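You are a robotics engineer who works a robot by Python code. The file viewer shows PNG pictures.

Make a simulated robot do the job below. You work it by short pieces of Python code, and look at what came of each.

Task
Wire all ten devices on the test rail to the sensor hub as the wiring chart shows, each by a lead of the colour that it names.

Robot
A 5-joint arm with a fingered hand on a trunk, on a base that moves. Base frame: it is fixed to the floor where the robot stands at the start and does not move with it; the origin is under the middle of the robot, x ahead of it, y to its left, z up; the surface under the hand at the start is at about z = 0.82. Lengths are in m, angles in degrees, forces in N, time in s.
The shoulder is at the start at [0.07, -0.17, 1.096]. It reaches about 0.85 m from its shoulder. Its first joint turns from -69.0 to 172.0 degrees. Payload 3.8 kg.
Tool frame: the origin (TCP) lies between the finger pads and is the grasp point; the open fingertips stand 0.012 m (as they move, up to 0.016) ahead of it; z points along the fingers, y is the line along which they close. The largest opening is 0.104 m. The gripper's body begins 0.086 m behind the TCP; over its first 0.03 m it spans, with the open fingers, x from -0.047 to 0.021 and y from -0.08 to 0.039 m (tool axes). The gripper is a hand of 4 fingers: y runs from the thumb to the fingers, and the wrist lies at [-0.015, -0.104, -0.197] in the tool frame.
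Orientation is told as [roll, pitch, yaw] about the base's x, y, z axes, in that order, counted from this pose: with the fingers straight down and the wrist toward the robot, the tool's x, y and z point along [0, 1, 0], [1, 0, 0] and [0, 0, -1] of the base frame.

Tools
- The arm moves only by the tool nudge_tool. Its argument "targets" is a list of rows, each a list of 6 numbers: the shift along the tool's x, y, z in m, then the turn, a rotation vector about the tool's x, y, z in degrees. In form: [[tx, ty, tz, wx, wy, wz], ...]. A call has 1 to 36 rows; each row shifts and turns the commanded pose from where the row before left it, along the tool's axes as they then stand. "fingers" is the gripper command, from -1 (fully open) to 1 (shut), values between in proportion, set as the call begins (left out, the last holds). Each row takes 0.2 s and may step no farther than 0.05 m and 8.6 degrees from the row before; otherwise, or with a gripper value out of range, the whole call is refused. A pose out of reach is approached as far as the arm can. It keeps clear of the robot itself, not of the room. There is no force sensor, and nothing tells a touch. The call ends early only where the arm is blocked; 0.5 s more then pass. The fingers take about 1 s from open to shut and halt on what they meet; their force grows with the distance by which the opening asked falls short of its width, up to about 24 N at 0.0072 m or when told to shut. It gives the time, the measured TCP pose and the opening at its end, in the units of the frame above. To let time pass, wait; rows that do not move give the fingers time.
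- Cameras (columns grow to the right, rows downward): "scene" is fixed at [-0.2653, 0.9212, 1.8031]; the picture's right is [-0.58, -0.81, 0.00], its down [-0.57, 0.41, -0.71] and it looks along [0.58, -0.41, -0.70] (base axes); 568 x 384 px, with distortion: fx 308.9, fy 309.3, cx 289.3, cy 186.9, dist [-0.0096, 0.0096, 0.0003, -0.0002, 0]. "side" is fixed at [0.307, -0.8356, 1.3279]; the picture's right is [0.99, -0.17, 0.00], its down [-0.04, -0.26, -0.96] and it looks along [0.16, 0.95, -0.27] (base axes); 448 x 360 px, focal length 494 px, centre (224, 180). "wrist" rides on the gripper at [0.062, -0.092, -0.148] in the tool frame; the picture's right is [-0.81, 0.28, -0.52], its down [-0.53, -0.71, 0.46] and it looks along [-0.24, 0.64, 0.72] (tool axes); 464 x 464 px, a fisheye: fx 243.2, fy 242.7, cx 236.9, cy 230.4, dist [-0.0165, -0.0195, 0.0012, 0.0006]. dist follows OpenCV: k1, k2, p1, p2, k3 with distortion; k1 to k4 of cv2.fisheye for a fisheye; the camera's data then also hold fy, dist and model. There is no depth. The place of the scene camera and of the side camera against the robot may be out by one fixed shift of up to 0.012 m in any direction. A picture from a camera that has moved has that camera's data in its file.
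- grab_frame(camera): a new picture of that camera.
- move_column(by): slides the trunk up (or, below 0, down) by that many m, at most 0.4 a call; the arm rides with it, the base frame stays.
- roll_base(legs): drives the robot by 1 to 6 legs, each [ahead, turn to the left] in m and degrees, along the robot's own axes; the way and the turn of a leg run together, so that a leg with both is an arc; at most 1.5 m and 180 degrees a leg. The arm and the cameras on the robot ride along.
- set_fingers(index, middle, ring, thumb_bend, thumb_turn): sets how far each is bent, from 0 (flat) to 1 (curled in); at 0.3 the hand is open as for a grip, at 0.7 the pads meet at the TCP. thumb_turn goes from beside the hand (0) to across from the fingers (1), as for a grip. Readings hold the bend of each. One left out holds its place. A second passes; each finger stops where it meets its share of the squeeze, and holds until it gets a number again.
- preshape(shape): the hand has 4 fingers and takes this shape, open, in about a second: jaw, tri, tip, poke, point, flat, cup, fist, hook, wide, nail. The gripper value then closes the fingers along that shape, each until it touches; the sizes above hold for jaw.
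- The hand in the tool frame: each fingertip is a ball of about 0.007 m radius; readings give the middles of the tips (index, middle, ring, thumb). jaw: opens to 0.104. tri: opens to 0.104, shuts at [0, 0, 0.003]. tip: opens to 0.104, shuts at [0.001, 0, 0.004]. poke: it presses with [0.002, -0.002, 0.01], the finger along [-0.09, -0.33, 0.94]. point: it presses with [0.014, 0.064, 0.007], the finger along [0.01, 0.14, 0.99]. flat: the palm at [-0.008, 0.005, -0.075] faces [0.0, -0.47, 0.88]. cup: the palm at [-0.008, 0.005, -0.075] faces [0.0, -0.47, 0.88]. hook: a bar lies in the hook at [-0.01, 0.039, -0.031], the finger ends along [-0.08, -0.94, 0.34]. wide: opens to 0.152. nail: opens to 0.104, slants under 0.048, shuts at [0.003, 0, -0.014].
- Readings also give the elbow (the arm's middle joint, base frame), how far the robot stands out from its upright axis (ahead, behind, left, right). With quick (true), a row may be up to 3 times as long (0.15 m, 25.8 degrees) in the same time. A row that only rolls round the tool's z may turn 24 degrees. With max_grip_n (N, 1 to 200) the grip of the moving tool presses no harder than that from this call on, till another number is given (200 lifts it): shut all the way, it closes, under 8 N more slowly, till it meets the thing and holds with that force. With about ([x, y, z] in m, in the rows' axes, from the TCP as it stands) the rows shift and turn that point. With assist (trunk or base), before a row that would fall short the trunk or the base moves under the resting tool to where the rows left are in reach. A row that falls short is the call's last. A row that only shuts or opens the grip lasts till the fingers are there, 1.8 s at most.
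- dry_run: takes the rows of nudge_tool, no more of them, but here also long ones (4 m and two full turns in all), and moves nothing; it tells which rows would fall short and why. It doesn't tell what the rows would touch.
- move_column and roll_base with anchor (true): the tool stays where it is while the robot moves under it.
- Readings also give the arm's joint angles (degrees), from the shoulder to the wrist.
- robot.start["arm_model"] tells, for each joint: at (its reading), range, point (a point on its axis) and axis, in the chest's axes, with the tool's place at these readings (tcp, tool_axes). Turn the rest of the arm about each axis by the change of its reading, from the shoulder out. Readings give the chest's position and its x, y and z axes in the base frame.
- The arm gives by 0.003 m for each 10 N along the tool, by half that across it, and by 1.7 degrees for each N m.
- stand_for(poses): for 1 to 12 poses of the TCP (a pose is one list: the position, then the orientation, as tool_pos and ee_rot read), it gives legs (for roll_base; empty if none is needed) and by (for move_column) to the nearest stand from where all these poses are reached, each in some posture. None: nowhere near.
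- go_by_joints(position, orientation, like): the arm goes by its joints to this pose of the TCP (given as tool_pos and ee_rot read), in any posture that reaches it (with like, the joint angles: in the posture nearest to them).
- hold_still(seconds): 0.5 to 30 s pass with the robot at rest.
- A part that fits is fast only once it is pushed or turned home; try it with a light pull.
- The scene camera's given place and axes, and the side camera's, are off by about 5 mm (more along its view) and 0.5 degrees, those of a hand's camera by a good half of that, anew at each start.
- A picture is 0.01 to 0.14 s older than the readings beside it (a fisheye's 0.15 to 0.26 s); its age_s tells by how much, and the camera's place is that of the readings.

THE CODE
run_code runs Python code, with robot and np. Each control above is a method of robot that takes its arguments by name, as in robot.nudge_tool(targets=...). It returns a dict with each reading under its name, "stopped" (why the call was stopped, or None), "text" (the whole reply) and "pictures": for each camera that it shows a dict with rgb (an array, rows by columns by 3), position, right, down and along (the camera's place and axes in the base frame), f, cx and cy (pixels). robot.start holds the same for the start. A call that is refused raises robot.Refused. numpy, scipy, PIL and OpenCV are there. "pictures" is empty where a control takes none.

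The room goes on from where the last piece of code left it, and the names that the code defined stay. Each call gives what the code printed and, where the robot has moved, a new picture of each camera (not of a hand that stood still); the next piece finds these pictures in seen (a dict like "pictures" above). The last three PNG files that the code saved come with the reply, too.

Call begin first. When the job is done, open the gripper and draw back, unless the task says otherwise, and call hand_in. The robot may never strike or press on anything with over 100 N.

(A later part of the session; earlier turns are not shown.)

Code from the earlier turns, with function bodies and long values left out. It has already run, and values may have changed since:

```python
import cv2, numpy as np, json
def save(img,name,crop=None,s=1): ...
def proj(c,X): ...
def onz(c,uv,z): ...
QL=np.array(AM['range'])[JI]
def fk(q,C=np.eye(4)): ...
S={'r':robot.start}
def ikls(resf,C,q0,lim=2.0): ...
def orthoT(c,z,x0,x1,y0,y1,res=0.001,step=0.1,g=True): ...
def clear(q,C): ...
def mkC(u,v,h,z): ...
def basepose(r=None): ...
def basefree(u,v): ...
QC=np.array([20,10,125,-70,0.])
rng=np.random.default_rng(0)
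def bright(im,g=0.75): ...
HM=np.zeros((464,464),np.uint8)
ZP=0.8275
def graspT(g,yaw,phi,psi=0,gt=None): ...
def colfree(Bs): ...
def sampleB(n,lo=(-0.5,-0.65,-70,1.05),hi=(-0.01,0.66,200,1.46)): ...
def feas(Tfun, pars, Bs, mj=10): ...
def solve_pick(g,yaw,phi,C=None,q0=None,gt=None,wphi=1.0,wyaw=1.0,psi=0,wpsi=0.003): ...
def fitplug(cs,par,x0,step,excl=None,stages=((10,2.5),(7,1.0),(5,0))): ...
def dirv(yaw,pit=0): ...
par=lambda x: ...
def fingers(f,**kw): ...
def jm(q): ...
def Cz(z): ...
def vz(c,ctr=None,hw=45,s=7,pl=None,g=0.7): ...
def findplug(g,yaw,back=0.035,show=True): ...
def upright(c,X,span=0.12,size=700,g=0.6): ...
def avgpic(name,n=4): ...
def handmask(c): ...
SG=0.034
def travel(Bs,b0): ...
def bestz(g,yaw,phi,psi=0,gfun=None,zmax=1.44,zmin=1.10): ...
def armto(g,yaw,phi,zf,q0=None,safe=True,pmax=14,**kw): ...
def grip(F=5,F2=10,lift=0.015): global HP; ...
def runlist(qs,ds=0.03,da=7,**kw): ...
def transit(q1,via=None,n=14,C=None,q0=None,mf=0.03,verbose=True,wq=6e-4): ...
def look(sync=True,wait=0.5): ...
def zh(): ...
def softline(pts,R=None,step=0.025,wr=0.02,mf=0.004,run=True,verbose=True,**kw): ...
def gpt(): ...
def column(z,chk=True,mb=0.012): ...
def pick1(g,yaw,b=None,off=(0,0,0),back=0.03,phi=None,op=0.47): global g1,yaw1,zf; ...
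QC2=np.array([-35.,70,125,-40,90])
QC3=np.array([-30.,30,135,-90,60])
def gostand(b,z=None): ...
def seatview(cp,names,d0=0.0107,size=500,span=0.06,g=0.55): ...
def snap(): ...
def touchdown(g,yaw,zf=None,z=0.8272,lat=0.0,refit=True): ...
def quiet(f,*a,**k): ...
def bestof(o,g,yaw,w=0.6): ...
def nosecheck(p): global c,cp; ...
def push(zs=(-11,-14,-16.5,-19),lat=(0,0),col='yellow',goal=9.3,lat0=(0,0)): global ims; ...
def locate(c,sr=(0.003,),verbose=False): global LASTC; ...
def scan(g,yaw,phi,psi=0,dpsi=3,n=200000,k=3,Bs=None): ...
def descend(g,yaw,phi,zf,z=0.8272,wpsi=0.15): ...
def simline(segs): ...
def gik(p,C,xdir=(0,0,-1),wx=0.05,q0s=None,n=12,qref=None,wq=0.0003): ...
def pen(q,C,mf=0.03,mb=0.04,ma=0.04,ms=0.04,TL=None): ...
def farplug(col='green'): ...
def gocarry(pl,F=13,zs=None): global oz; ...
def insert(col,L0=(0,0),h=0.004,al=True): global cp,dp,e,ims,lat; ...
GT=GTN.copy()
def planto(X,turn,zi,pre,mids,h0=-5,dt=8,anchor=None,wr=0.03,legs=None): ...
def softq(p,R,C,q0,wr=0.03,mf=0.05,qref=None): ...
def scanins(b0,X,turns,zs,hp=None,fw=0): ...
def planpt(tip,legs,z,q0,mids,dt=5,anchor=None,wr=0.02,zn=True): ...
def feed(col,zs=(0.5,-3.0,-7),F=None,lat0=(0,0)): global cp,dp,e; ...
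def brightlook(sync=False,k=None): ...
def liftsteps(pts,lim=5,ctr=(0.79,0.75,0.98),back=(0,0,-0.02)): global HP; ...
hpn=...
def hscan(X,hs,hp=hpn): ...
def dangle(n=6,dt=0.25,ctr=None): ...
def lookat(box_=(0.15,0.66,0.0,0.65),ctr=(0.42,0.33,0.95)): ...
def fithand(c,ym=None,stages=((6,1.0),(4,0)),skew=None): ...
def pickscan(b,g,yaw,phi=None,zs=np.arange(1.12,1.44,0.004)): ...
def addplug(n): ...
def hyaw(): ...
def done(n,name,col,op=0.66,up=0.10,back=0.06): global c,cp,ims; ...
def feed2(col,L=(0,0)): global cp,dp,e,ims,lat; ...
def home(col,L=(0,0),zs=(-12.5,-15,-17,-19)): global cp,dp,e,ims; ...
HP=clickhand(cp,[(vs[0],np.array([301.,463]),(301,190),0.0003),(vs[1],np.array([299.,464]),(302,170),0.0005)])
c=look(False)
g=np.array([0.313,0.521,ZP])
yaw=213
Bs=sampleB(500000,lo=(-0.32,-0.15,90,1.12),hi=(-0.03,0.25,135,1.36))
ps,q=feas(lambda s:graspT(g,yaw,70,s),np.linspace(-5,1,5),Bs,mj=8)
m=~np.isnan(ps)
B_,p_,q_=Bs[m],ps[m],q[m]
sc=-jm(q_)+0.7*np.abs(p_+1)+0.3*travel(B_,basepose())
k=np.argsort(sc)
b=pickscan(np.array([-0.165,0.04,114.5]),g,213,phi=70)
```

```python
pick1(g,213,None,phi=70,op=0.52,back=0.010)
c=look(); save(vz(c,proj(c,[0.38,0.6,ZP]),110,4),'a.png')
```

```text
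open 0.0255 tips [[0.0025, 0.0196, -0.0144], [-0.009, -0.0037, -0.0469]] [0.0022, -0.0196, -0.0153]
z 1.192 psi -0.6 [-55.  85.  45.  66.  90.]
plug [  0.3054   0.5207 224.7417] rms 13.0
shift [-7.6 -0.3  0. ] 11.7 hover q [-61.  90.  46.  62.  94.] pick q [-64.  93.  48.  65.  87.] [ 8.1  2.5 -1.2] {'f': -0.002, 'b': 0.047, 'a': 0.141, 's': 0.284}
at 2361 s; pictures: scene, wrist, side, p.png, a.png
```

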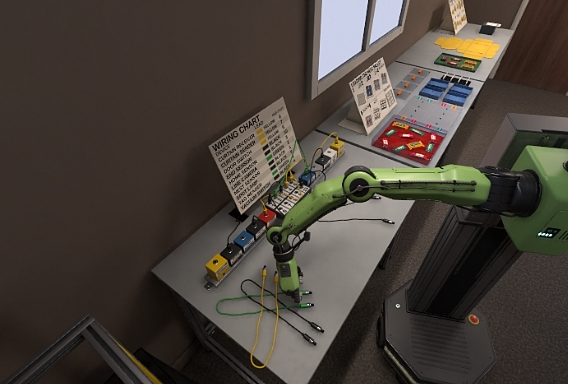

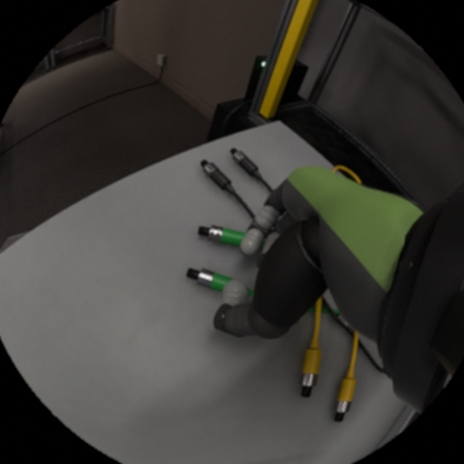

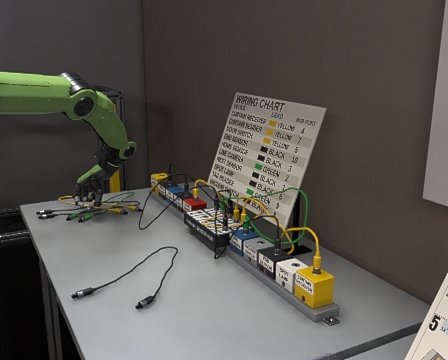

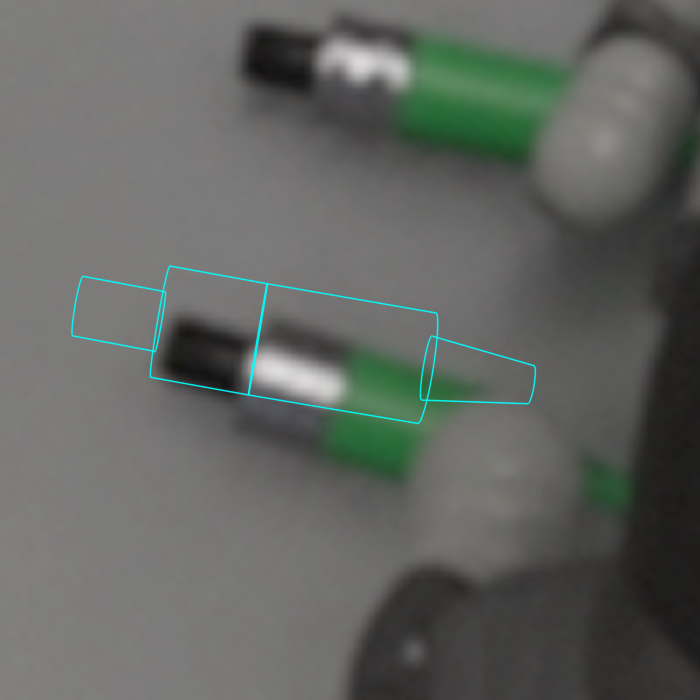

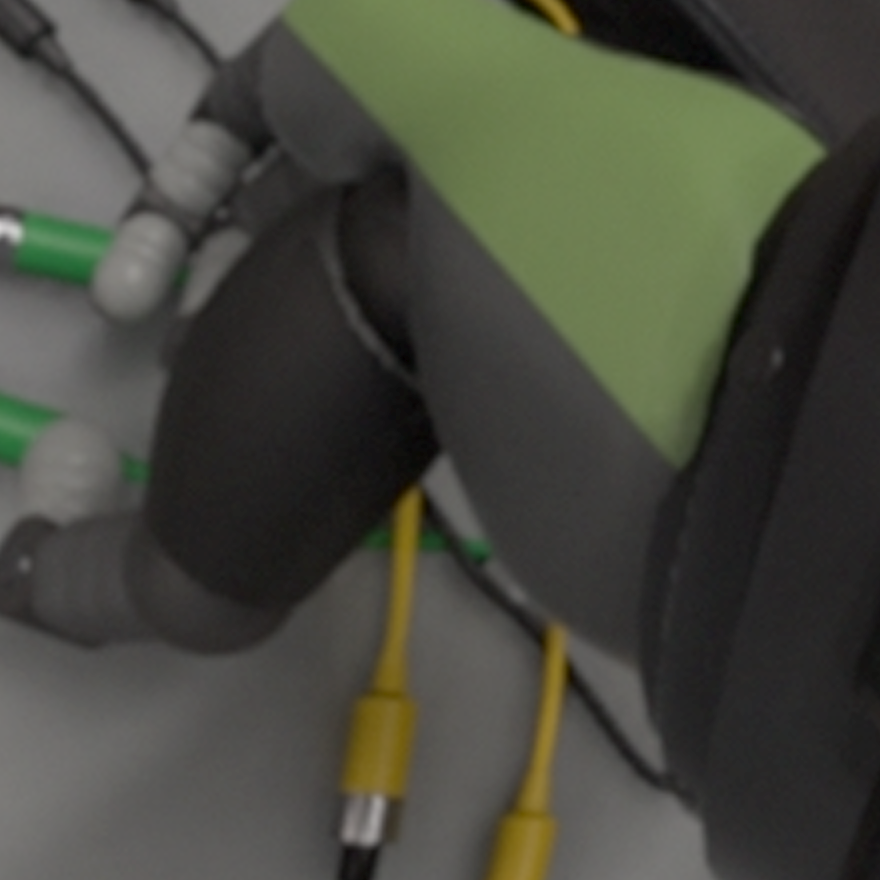

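```python
print(SG,ZP)
ctr=proj(c,[0.3054,0.5207,ZP]); ctr=np.array(ctr).ravel()
px=lambda x,y: np.round(ctr)+ (np.array([x,y])-350)/7
n_=onz(c,px(170,345),ZP); t_=onz(c,px(610,488),0.824); print(n_,t_)
y0=np.degrees(np.arctan2(*(n_-t_)[[1,0]]))%360; g0=n_-SG*dirv(y0); print(g0,y0)
g1,yaw1=findplug(g0,y0)
```

```text
0.034 0.8275
[0.2927 0.5029 0.8275] [0.3378 0.5364 0.824 ]
[0.32   0.5232 0.8275] 216.49614323718188
plug [  0.3159   0.5256 223.2895] rms 5.1
at 2362 s; pictures: scene, wrist, side, p.png
```

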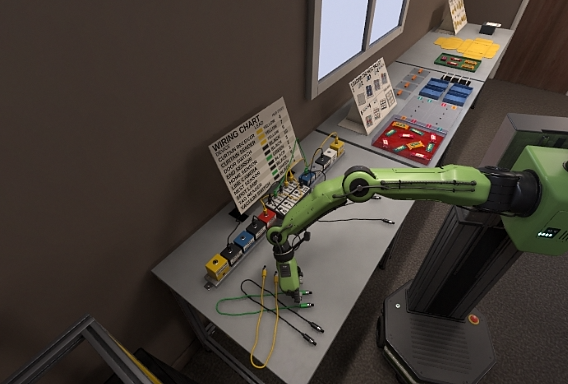

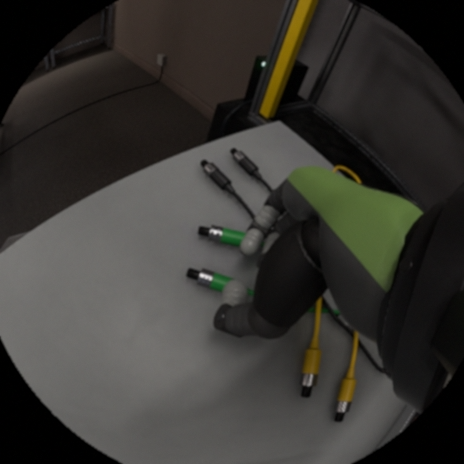

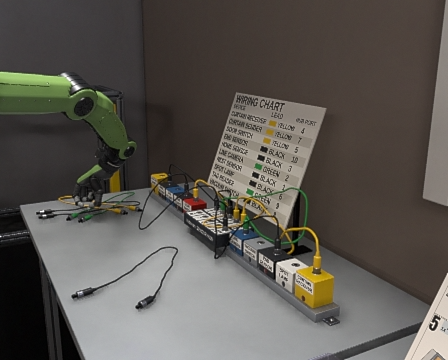

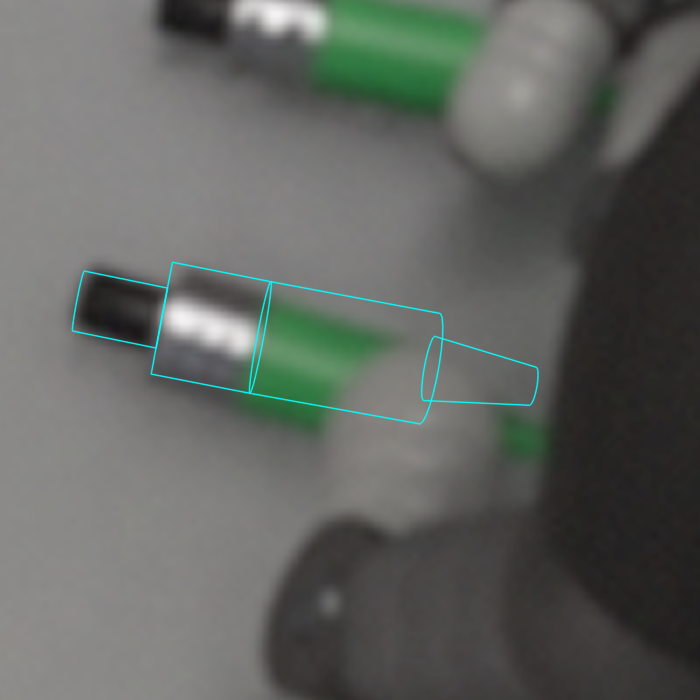

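```python
fingers(0.25); c=look()
x,e_=fitplug([c],par,[0.3205,0.5225,215],[0.0004,0.0004,1.5],handmask(c),stages=((4,0),)); print(x,e_)
save(np.hstack([vz(c,proj(c,[x[0],x[1],ZP]),50,7,par(x)),vz(c,proj(c,[x[0],x[1],ZP]),50,7,par([0.3205,0.5225,215]))]),'p.png')
```

```text
open 0.039 tips [[0.0009, 0.0267, -0.0139], [-0.009, -0.0037, -0.0469]] [0.0007, -0.0274, -0.0149]
[  0.3187   0.5226 214.753 ] 8.543348076033372
at 2363 s; pictures: scene, wrist, side, p.png
```

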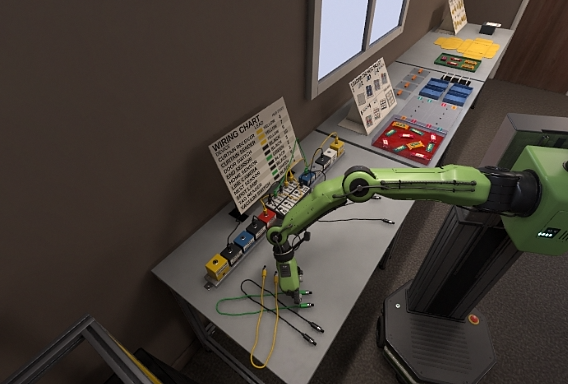

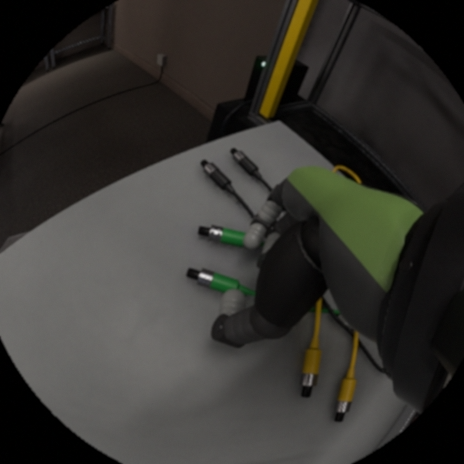

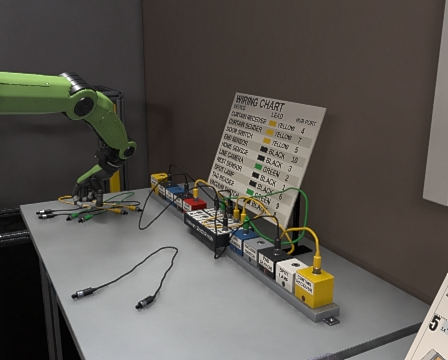

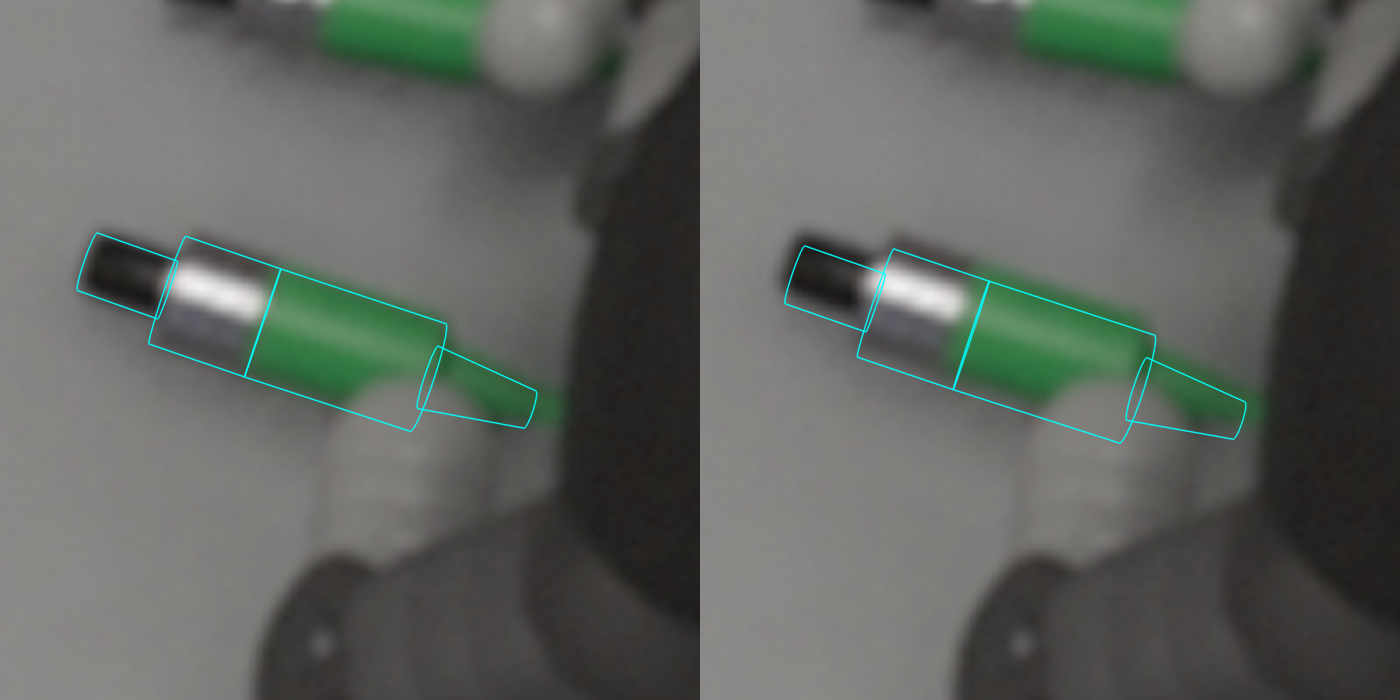

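```python
g1=np.array([x[0],x[1],ZP]); yaw1=x[2]; fingers(0.55)
for ph in (66,70,74):
    for z in (1.18,1.192,1.204,1.216):
        q,T,e,cs=solve_pick(g1,yaw1,ph,C=Cz(z),q0=S['q']); print(ph,z,q.round(0),e.round(1),'cs %.2f'%cs)
```

```text
open 0.0228 tips [[0.0032, 0.0165, -0.0136], [-0.0082, -0.0042, -0.0481]] [0.0021, -0.019, -0.0158]
66 1.18 [-64.  93.  44.  67.  98.] [11.4  2.6 -1.3] cs 0.49
66 1.192 [-64.  92.  46.  63.  97.] [11.3  4.3 -2.1] cs 1.12
66 1.204 [-64.  92.  48.  59.  96.] [11.4  6.  -3. ] cs 2.15
66 1.216 [-64.  91.  50.  55.  96.] [11.4  7.9 -3.9] cs 3.64
70 1.18 [-57.  87.  43.  68.  91.] [ 1.8  0.3 -0.2] cs 0.01
70 1.192 [-62.  90.  46.  63.  93.] [ 7.7  1.5 -0.7] cs 0.17
70 1.204 [-64.  92.  48.  59.  94.] [10.7  3.  -1.4] cs 0.60
70 1.216 [-64.  91.  50.  55.  93.] [10.8  4.9 -2.4] cs 1.45
74 1.18 [-46.  79.  39.  73.  81.] [-12.1  -1.3   0.9] cs 0.23
74 1.192 [-53.  83.  44.  67.  84.] [-4.3 -0.6  0.4] cs 0.04
74 1.204 [-58.  87.  47.  61.  87.] [ 2.5  0.5 -0.3] cs 0.02
74 1.216 [-63.  90.  50.  55.  90.] [ 8.7  2.  -0.9] cs 0.28
at 2364 s; pictures: scene, wrist, side
```

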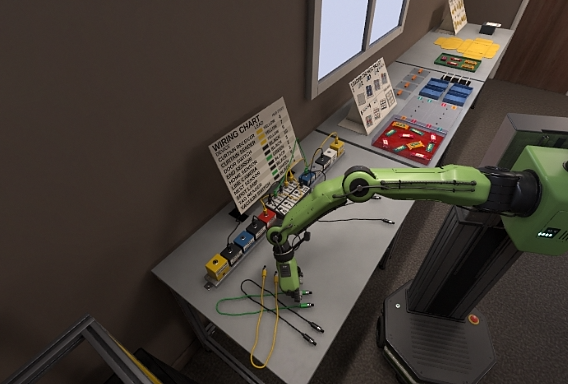

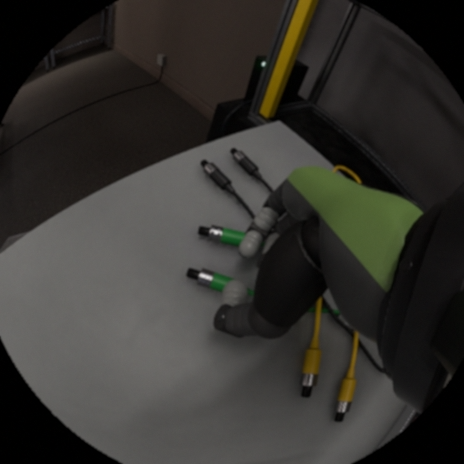

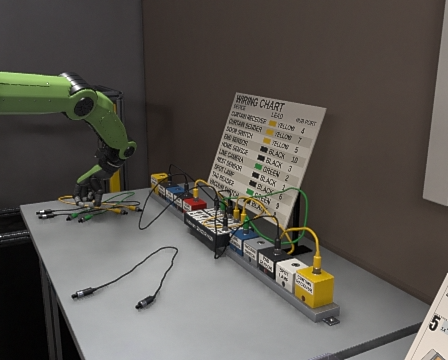

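```python
PHI=70
zf,q0=bestz(g1,yaw1,PHI,0)
e=armto(g1,yaw1,PHI,zf,q0,pmax=6); print(e.round(1)); column(zf+0.016,False); c=look()
x,e_=fitplug([c],par,[g1[0],g1[1],yaw1],[0.0004,0.0004,1.5],handmask(c),stages=((4,0),)); print(x,e_)
save(np.hstack([vz(c,proj(c,[x[0],x[1],ZP]),50,7,par(x)),vz(c,proj(c,[x[0],x[1],ZP]),50,7,par([g1[0],g1[1],yaw1]))]),'p.png')
```

```text
z 1.180 psi 1.3 [-57.  87.  43.  69.  90.]
[ 1.8  0.3 -0.2]
[  0.3181   0.5237 216.4749] 7.537178734245458
at 2367 s; pictures: scene, wrist, side, p.png
```

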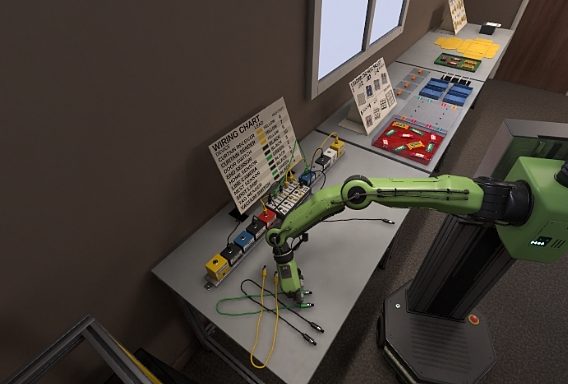

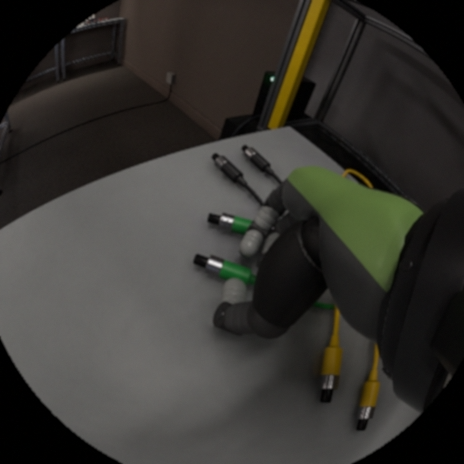

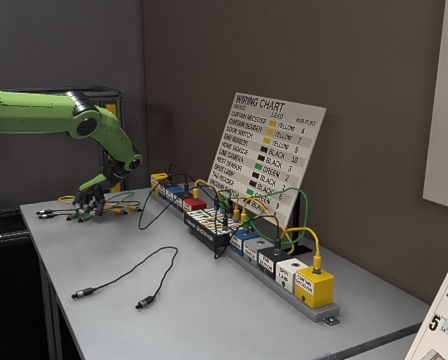

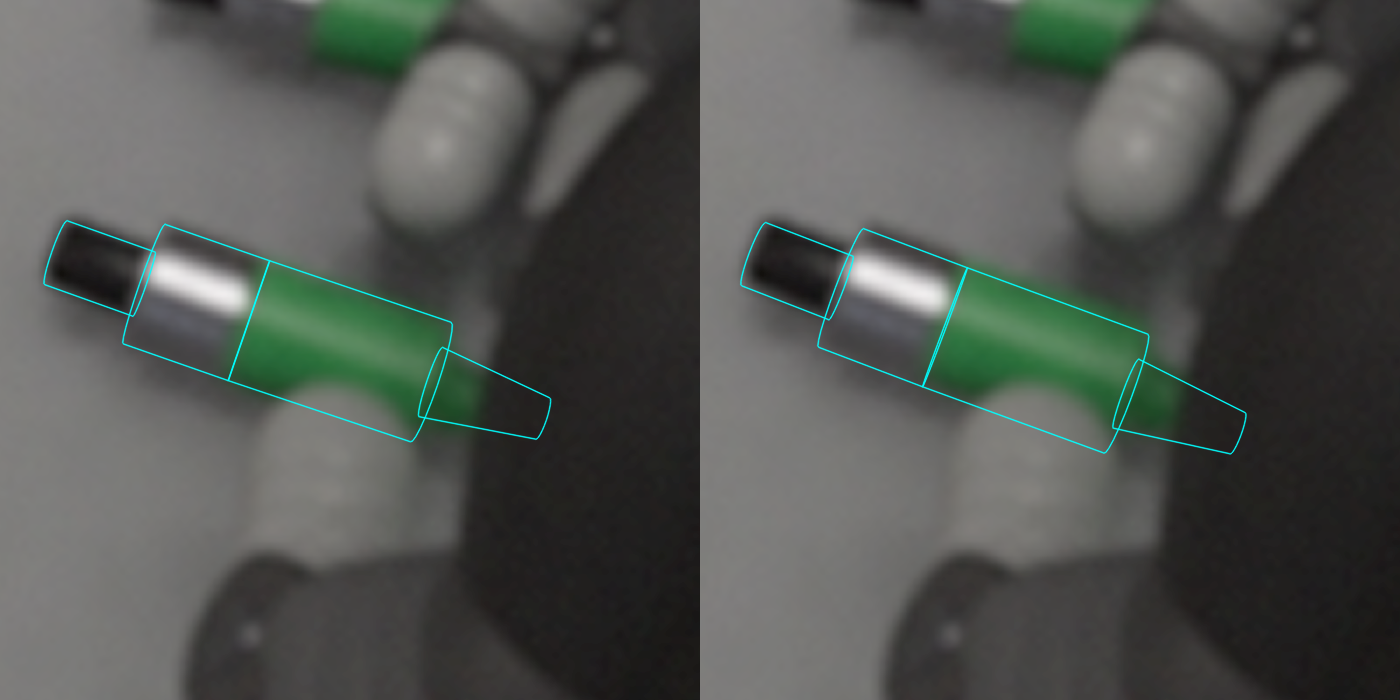

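```python
g1=np.array([0.3183,0.5233,ZP]); yaw1=215.3
descend(g1,yaw1,PHI,zf)
im=grip(5,12); save(im,'a.png'); print(HP, S['q'].round(0))
```

```text
e [ 0.3  0.7 -0.4]
stopped None tips [0.8276 0.8298] lag [ 0.3 -0.3  0.6]
open 0.0112 tips [[0.0038, 0.0105, -0.0126], [-0.0095, -0.0039, -0.0472]] [0.0031, -0.0161, -0.0153]
hand fit tip [0.0337 0.0002 0.0003] phi 64.6 skew 3.0 pinch at s=0.0362 y=-0.0016 z=-0.0152 rms 8.6 tips z -0.0133 -0.0157 sep 0.0245
opening 0.0096
{'tip': array([0.0337, 0.0002, 0.0003]), 'd': array([0.9019, 0.0523, 0.4288])} [-56.  87.  43.  69.  89.]
at 2373 s; pictures: scene, wrist, side, a.png
```

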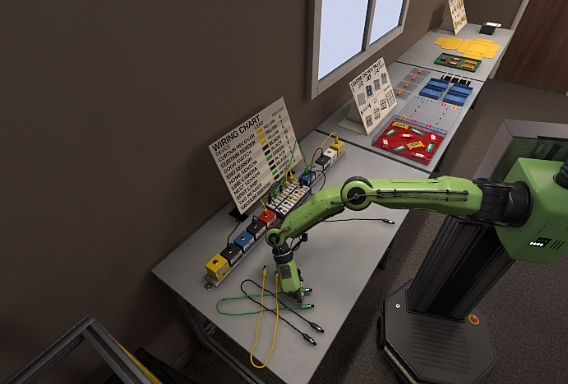

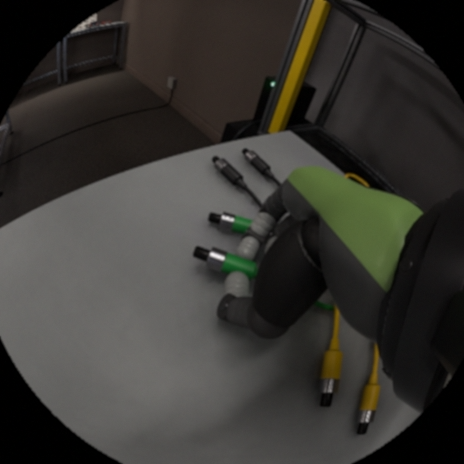

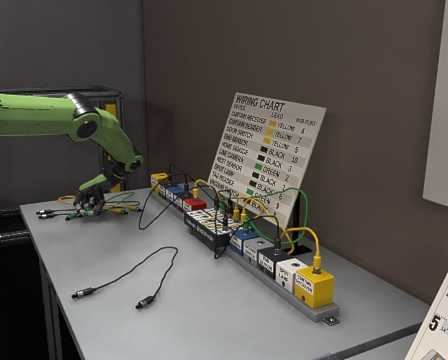

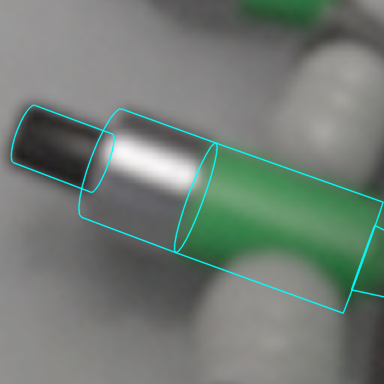

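```python
print(gpt(),S['C'][2,3])
qs=simline([([[0.28,0.47,0.85]],None),([[0.24,0.39,0.86]],None),([[0.22,0.30,0.87]],None),([[0.22,0.20,0.90]],None)])
```

```text
[0.3185 0.5241 0.8425] 1.1941000000000002
softline end [-58.  85.  46.  82.  89.] [0.28 0.47 0.85] x [-0.6  -0.58  0.55] z [-0.43 -0.34 -0.84] clear 0.056 self 0.284 f 0.022
softline end [-62.  81.  52.  95.  86.] [0.24 0.39 0.86] x [-0.34 -0.57  0.75] z [-0.58 -0.5  -0.64] clear 0.047 self 0.281 f 0.024
softline end [-62.  73.  52. 111.  71.] [0.236 0.319 0.879] x [-0.07 -0.72  0.69] z [-0.73 -0.43 -0.53] clear 0.043 self 0.271 f 0.033
softline end [-62.  65.  46. 111.  94.] [0.258 0.281 0.869] x [-0.2  -0.34  0.92] z [-0.82 -0.45 -0.35] clear 0.028 self 0.258 f 0.021
max dq 9.5 min f 0.016545539489062296
at 2373 s; pictures: none, as the robot has not moved
```

```python
def pile(box_=(0.12,0.66,0.10,0.85),res=0.001): return bright(orthoT(avgpic('scene',2),0.826,*box_,res),0.8)
softline([[0.283,0.473,0.85],[0.245,0.40,0.862]],step=0.012,ds=0.012)
c=look(); hp,im=fithand(c); save(pile(),'a.png'); print(S['r']['opening'])
```

```text
softline end [-62.  82.  51.  94.  87.] [0.246 0.401 0.861] x [-0.37 -0.57  0.73] z [-0.56 -0.5  -0.67] clear 0.051 self 0.282 f 0.026
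hand fit tip [ 0.0355  0.0002 -0.0053] phi 74.0 skew 3.0 pinch at s=0.0359 y=-0.0016 z=-0.0152 rms 9.0 tips z -0.0133 -0.0157 sep 0.0245
0.0096
at 2378 s; pictures: scene, wrist, side, a.png
```

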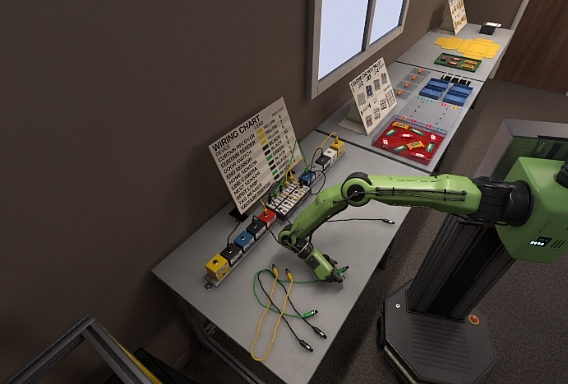

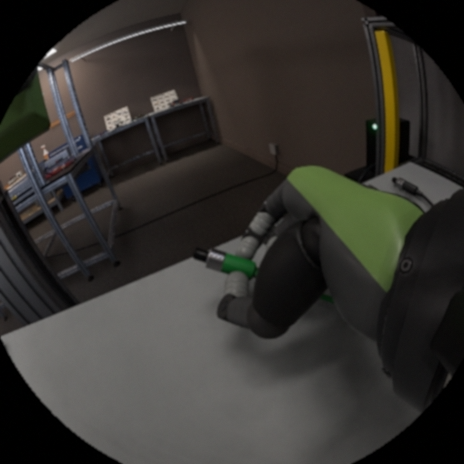

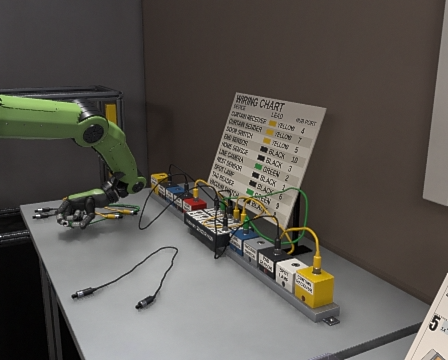

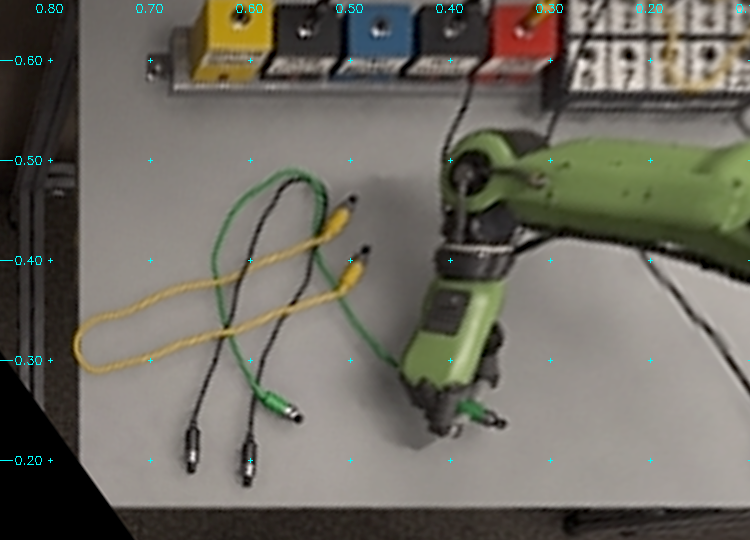

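```python
s=avgpic('scene',8); a=bright(orthoT(s,0.824,0.15,0.52,0.44,0.80,0.0004),0.8); save(a,'a.png')
s2=avgpic('side',6); save(upright(s2,np.array([0.35,0.58,0.83]),0.42,900,0.7)['rgb'][250:650],'b.png')
```

```text
at 2378 s; pictures: a.png, b.png
```

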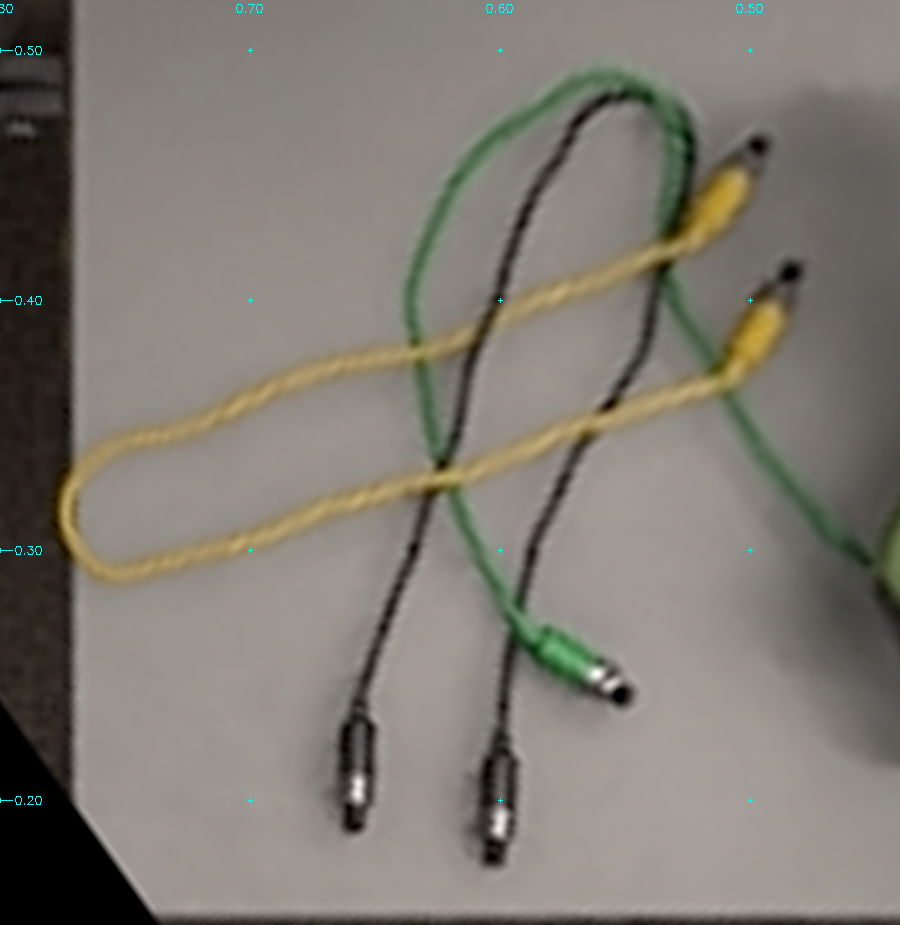

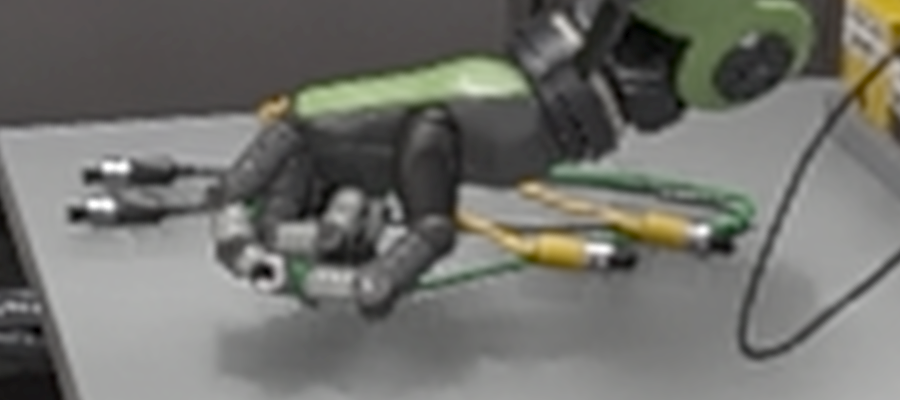

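```python
print(HM.shape,HM.dtype,HM.mean())
PTS=np.array([[0.27,0.592,0.824],[0.33,0.62,0.824],[0.39,0.607,0.824],[0.38,0.632,0.824],[0.48,0.55,0.824],[0.415,0.533,0.824],[0.35,0.56,0.824],[0.367,0.51,0.824]])
save((HM*255).astype(np.uint8),'a.png')
```

```text
(464, 464) uint8 0.37559917508917956
at 2378 s; pictures: a.png
```

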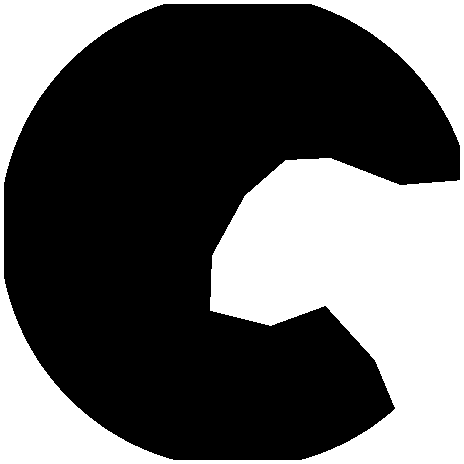

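```python
CW=np.array([0.062,-0.092,-0.148]); RW=np.array([[-0.81,0.28,-0.52],[-0.53,-0.71,0.46],[-0.24,0.64,0.72]])
HMd=cv2.dilate(HM,np.ones((15,15),np.uint8))
def wpix(T,P):
    p=((P-T[:3,3])@T[:3,:3]-CW)@RW.T; r=np.linalg.norm(p[:,:2],axis=1)+1e-9; th=np.arctan2(r,p[:,2]); td=th*(1-0.0165*th**2-0.0195*th**4)
    return np.c_[236.9+243*td*p[:,0]/r,230.4+243*td*p[:,1]/r],np.linalg.norm(p,axis=1),th
def wvis(T,P):
    px_,d,th=wpix(T,P); ok=(th<1.1)&(px_.min(1)>5)&(px_.max(1)<458); i=np.clip(px_.astype(int),0,463); return ok&(HMd[i[:,1],i[:,0]]==0),d
out=[]; A0=np.array([0.367,0.51,0.825])
for k in range(2500):
    z=rng.uniform(1.15,1.45); p=np.array([rng.uniform(0.22,0.42),rng.uniform(0.38,0.55),rng.uniform(0.86,0.93)])
    if np.linalg.norm(p-A0)>0.165: continue
    C=Cz(z); qs_=S['q']+rng.normal(0,1,5)*[25,25,25,50,40]; qs_=np.clip(qs_,QL[:,0]+5,QL[:,1]-5)
    q,cs=ikls(lambda T,q:np.r_[(T[:3,:3]@GT+T[:3,3]-p)*1000,(q-qs_)*0.02],C,qs_,4); T=fk(q,C)
    if np.linalg.norm(T[:3,:3]@GT+T[:3,3]-p)>0.01: continue
    v,d=wvis(T,PTS)
    if v.sum()<7 or pen(q,C,0.02,0.03,0.04,0.04).max()>0: continue
    out.append(np.r_[z,q,p,v.sum(),d.mean(),T[:3,:3]@HP['d']])
out=np.array(out); print(len(out)); k=np.argsort(out[:,10]-0.03*out[:,9]+0.0003*np.abs(out[:,1:6]-S['q']).sum(1)); print(out[k[:10]].round(2))
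```

```text
140
[[  1.39 -19.41  50.41  30.57  55.52  -9.23   0.32   0.55   0.87   8.     0.21  -0.24  -0.08  -0.97]
 [  1.17 -50.75  88.45  30.08 106.13   9.02   0.32   0.52   0.91   7.     0.22  -0.01  -0.57  -0.82]
 [  1.32 -17.67  60.27  15.78  76.    34.41   0.37   0.55   0.92   8.     0.24  -0.73  -0.15  -0.66]
 [  1.42 -15.79  51.75  25.27  34.97  39.65   0.39   0.54   0.89   8.     0.23  -0.74   0.06  -0.67]
 [  1.3  -31.69  68.71  25.44  59.53  73.13   0.41   0.54   0.91   8.     0.26  -0.92  -0.1   -0.37]
 [  1.28 -48.61  80.47  40.83  78.46 -23.21   0.33   0.55   0.93   7.     0.22   0.24  -0.1   -0.97]
 [  1.3  -15.89  57.69  18.28  78.13  47.63   0.33   0.55   0.88   7.     0.22  -0.89  -0.18  -0.42]
 [  1.37 -40.61  67.51  47.24  50.95  -0.72   0.35   0.54   0.92   8.     0.25  -0.05  -0.33  -0.94]
 [  1.4  -19.02  55.65  23.77  50.99  34.85   0.39   0.55   0.91   8.     0.24  -0.71  -0.07  -0.7 ]
 [  1.35 -22.31  56.89  22.07  74.63  14.58   0.35   0.52   0.9    8.     0.25  -0.53  -0.18  -0.83]]
at 2378 s; pictures: none, as the robot has not moved
```

```python
out=[]
for k in range(4000):
    z=rng.uniform(1.15,1.47); p=np.array([rng.uniform(0.28,0.46),rng.uniform(0.42,0.58),rng.uniform(0.90,0.99)])
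    if np.linalg.norm(p-A0)>0.165: continue
    C=Cz(z); qs_=S['q']+rng.normal(0,1,5)*[25,25,25,50,40]; qs_=np.clip(qs_,QL[:,0]+5,QL[:,1]-5)
    q,cs=ikls(lambda T,q:np.r_[(T[:3,:3]@GT+T[:3,3]-p)*1000,(q-qs_)*0.02],C,qs_,4); T=fk(q,C)
    if np.linalg.norm(T[:3,:3]@GT+T[:3,3]-p)>0.01: continue
    v,d=wvis(T,PTS)
    if v.sum()<7 or pen(q,C,0.02,0.03,0.04,0.04).max()>0: continue
    out.append(np.r_[z,q,p,v.sum(),d.mean(),T[:3,:3]@HP['d'],(T@np.r_[CW,1])[:3]])
out=np.array(out); print(len(out)); k=np.argsort(out[:,10]-0.03*out[:,9]+0.0003*np.abs(out[:,1:6]-S['q']).sum(1)-0.08*out[:,13]); print(out[k[:10]].round(2))
```

```text
783
[[  1.33  -8.02  59.22   6.83  51.52  98.1    0.44   0.57   0.91   8.     0.24  -0.84   0.53   0.11   0.38   0.44   1.01]
 [  1.25 -35.66  74.27  25.89  49.28 137.75   0.44   0.58   0.92   8.     0.26  -0.79   0.57   0.23   0.42   0.48   1.06]
 [  1.32 -29.38  66.74  29.66  36.34 132.16   0.44   0.58   0.92   8.     0.26  -0.71   0.67   0.23   0.4    0.48   1.05]
 [  1.34 -26.32  64.61  27.74  34.76 134.6    0.44   0.58   0.92   8.     0.26  -0.63   0.72   0.28   0.4    0.48   1.06]
 [  1.23 -24.77  74.09  27.14  83.48 109.28   0.31   0.57   0.95   7.     0.26  -0.92  -0.23   0.32   0.38   0.45   1.05]
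 [  1.25 -36.97  77.44  27.02  53.75  94.31   0.43   0.58   0.91   8.     0.25  -0.96   0.04  -0.28   0.4    0.45   1.03]
 [  1.26 -38.4   74.87  28.31  45.88 100.74   0.45   0.56   0.9    8.     0.25  -0.94   0.21  -0.25   0.41   0.45   1.02]
 [  1.3  -14.71  61.99  18.12  71.91 105.46   0.34   0.58   0.94   7.     0.26  -0.93   0.1    0.35   0.37   0.43   1.03]
 [  1.37 -26.5   61.46  32.54  34.82  94.37   0.41   0.56   0.91   8.     0.25  -0.92   0.37  -0.13   0.35   0.44   1.02]
 [  1.3   -7.93  60.94   6.    84.14  67.88   0.36   0.56   0.94   8.     0.25  -0.99  -0.06  -0.16   0.37   0.39   0.98]]
at 2378 s; pictures: none, as the robot has not moved
```

```python
softline([[0.275,0.44,0.87]],step=0.012,ds=0.012); column(1.235,False)
q1=np.array([-24.77,74.09,27.14,83.48,109.28]); qs,mc=transit(q1,n=10); print(wvis(fk(q1,S['C']),PTS))
if mc>0.02:
    runlist(qs,ds=0.015,da=5); c=look(); cw=avgpic('wrist',4)
    v=upright(cw,np.array([0.38,0.575,0.825]),0.28,900,0.7); save(v['rgb'],'a.png'); print(S['r']['opening'])
```

```text
softline end [-59.  84.  44.  92.  89.] [0.275 0.44  0.87 ] x [-0.49 -0.58  0.65] z [-0.5  -0.42 -0.76] clear 0.054 self 0.282 f 0.040
   [-53.  82.  40.  92.  93.] [0.28 0.47 0.92] d [-0.8 -0.6  0.2] z [-0.5 -0.3 -0.8]
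   [-43.  79.  35.  89.  99.] [0.29 0.51 0.94] d [-0.8 -0.5  0.2] z [-0.6 -0.2 -0.8]
   [-32.  76.  30.  86. 105.] [0.3  0.55 0.95] d [-0.9 -0.3  0.3] z [-0.7  0.  -0.7]
   [-25.  74.  27.  83. 109.] [0.31 0.58 0.96] d [-0.9 -0.2  0.3] z [-0.7  0.2 -0.7]
transit clear 0.084 self 0.274
(array([ True,  True,  True,  True, False,  True,  True,  True]), array([0.2894, 0.2875, 0.2754, 0.2902, 0.2662, 0.2434, 0.2537, 0.2348]))
0.0091
at 2386 s; pictures: scene, wrist, side, a.png
```

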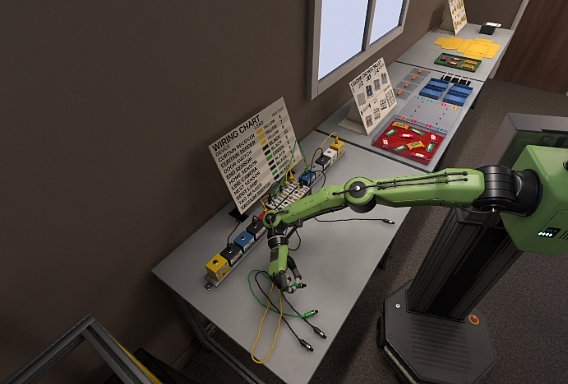

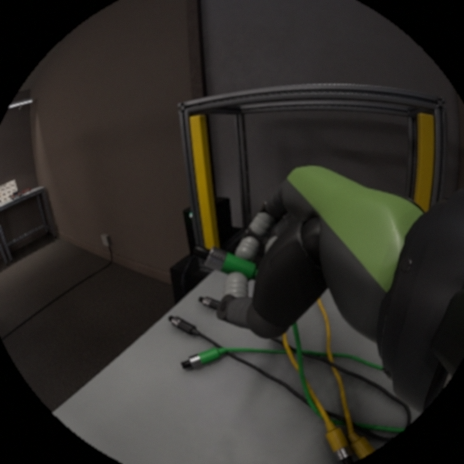

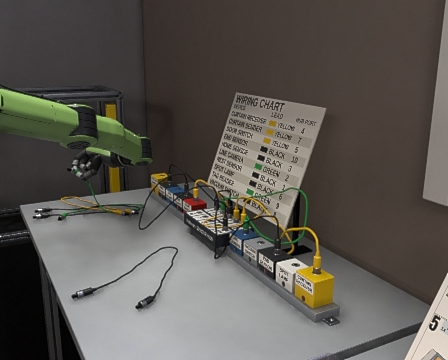

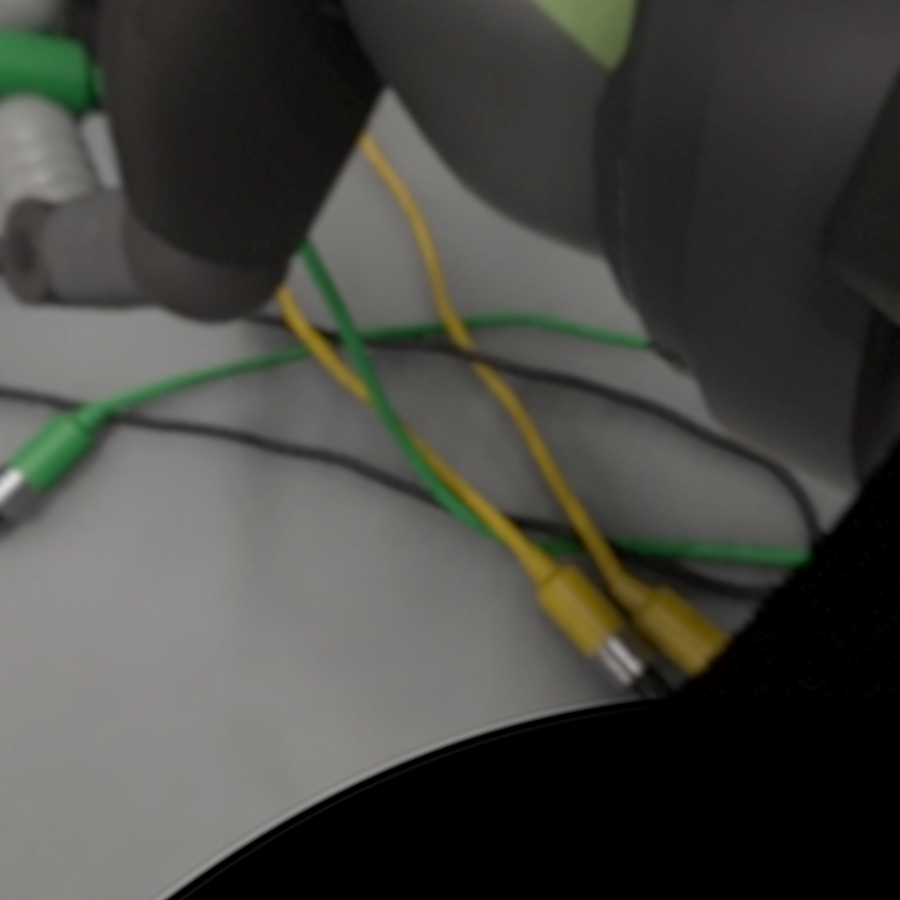

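```python
def phi_now():
    hp=quiet(fithand,look())[0]; return hp,np.degrees(np.arctan2(hp['d'][0],hp['d'][2]))
def pv(ctr=(0.38,0.53,0.88),span=0.6,size=700):
    return np.hstack([upright(avgpic('scene',3),np.array(ctr),span,size,0.75)['rgb'],upright(avgpic('side',3),np.array(ctr),span,size,0.7)['rgb']])
print(phi_now())
softline([[0.325,0.52,0.955],[0.34,0.46,0.95]],step=0.015,ds=0.012); column(S['C'][2,3]+0.04,False); column(S['C'][2,3]+0.04,False)
print(phi_now(),gpt(),S['r']['opening']); save(pv(),'a.png')
```

```text
({'tip': array([ 0.0379,  0.0001, -0.0083]), 'd': array([0.9853, 0.0523, 0.1625])}, np.float64(80.63733994889625))
softline end [-27.  68.  10. 107. 104.] [0.34 0.46 0.95] x [-0.59 -0.43  0.69] z [-0.79  0.1  -0.61] clear 0.064 self 0.264 f 0.109
({'tip': array([0.031 , 0.0003, 0.0012]), 'd': array([0.7979, 0.0523, 0.6006])}, np.float64(53.03146433418314)) [0.3405 0.4603 1.0298] 0.009
at 2393 s; pictures: scene, wrist, side, a.png
```

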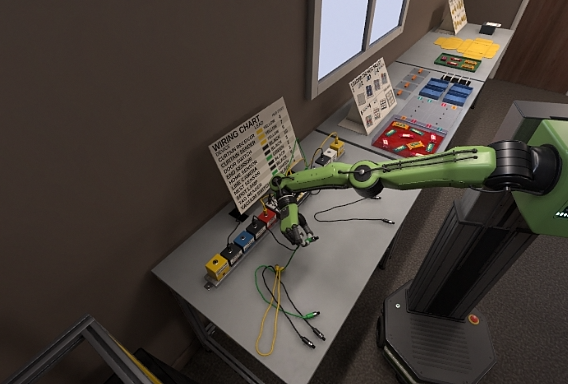

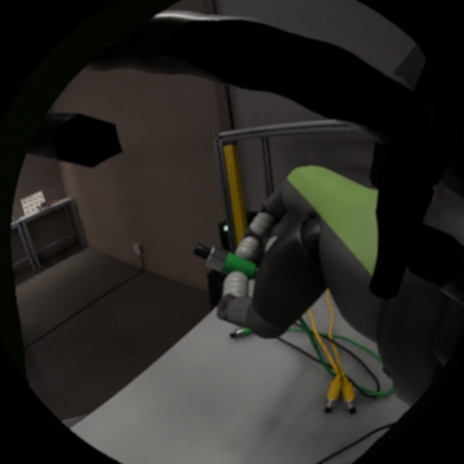

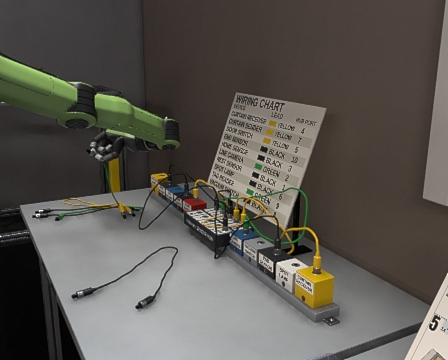

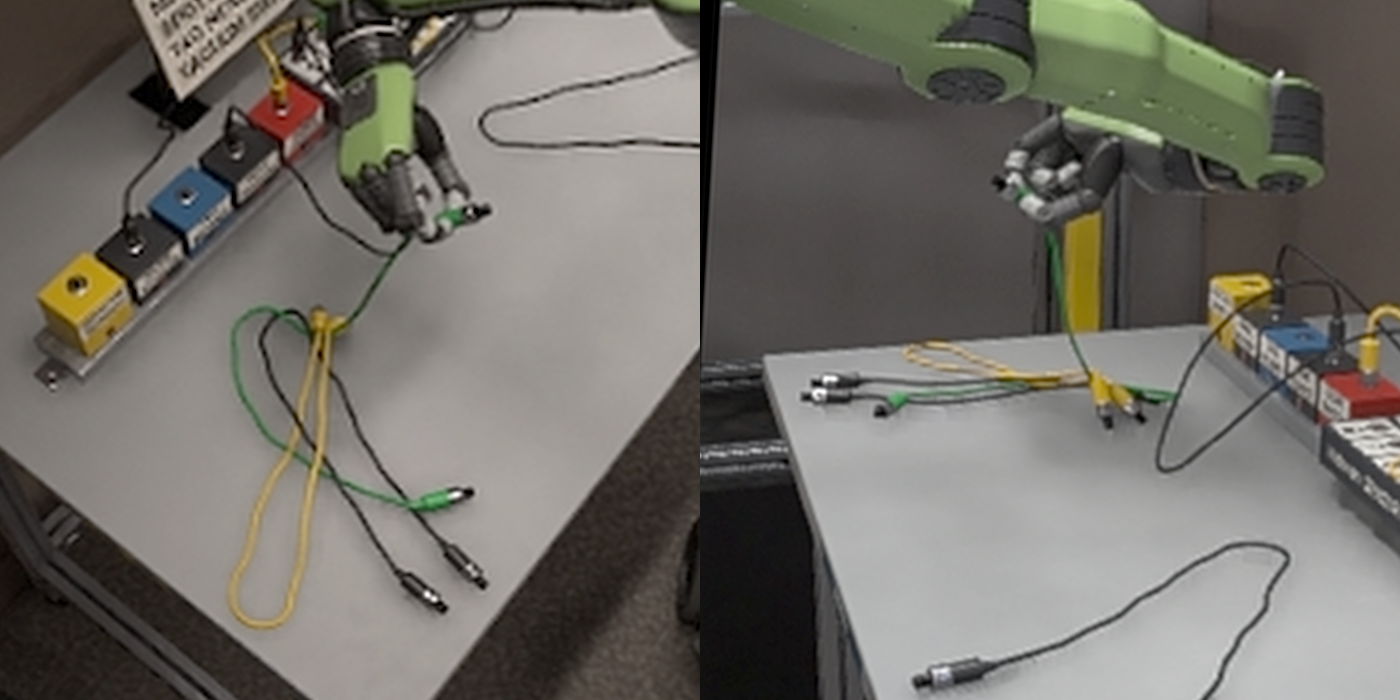

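```python
p=gpt(); q=S['q'].copy()
def ikd(p,d,C,q0,wd=0.2,wq=0.01,q3max=92,hp=None):
    hp=hp or hpn; d=np.array(d,float); d/=np.linalg.norm(d)
    return ikls(lambda T,q:np.r_[(T[:3,:3]@GT+T[:3,3]-p)*1000,(T[:3,:3]@hp['d']-d)*100*wd,(q-q0)*wq,max(0,abs(q[3])-q3max)*2,pen(q,C,0.03,0.04,0.05,0.045)*2000],C,q0,4)
for z in (1.315,1.38,1.45):
    for d in ((-0.9,-0.2,0.3),(-0.7,0.2,0.7),(0,0,1)):
        q1,cs=ikd(np.array([0.39,0.50,1.05]),d,Cz(z),q); T=fk(q1,Cz(z)); print(z,d,q1.round(0),'cs %.1f'%cs,(T[:3,:3]@hpn['d']).round(2),T[:3,2].round(2))
```

```text
1.315 (-0.9, -0.2, 0.3) [-37.  77.  13.  92. 117.] cs 0.4 [-0.94 -0.18  0.28] [-0.65  0.05 -0.76]
1.315 (-0.7, 0.2, 0.7) [-33.  73.  10.  92. 149.] cs 1.7 [-0.73  0.25  0.64] [-0.88  0.16 -0.45]
1.315 (0, 0, 1) [-27.  70.   6.  94. 168.] cs 99.4 [-0.42  0.45  0.79] [-0.93  0.31 -0.18]
1.38 (-0.9, -0.2, 0.3) [-27.  68.  11.  85. 107.] cs 3.1 [-0.96 -0.11  0.24] [-0.62  0.26 -0.74]
1.38 (-0.7, 0.2, 0.7) [-22.  64.   6.  86. 139.] cs 0.9 [-0.71  0.25  0.66] [-0.82  0.36 -0.44]
1.38 (0, 0, 1) [-22.  62.   6.  86. 168.] cs 76.7 [-0.29  0.51  0.81] [-0.88  0.46 -0.12]
1.45 (-0.9, -0.2, 0.3) [-27.  62.  16.  72. 100.] cs 14.3 [-0.99 -0.    0.15] [-0.52  0.3  -0.8 ]
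1.45 (-0.7, 0.2, 0.7) [-18.  58.   6.  75. 131.] cs 6.6 [-0.72  0.35  0.6 ] [-0.72  0.47 -0.5 ]
1.45 (0, 0, 1) [-18.  56.   6.  75. 168.] cs 85.0 [-0.16  0.59  0.79] [-0.78  0.62 -0.13]
at 2393 s; pictures: none, as the robot has not moved
```

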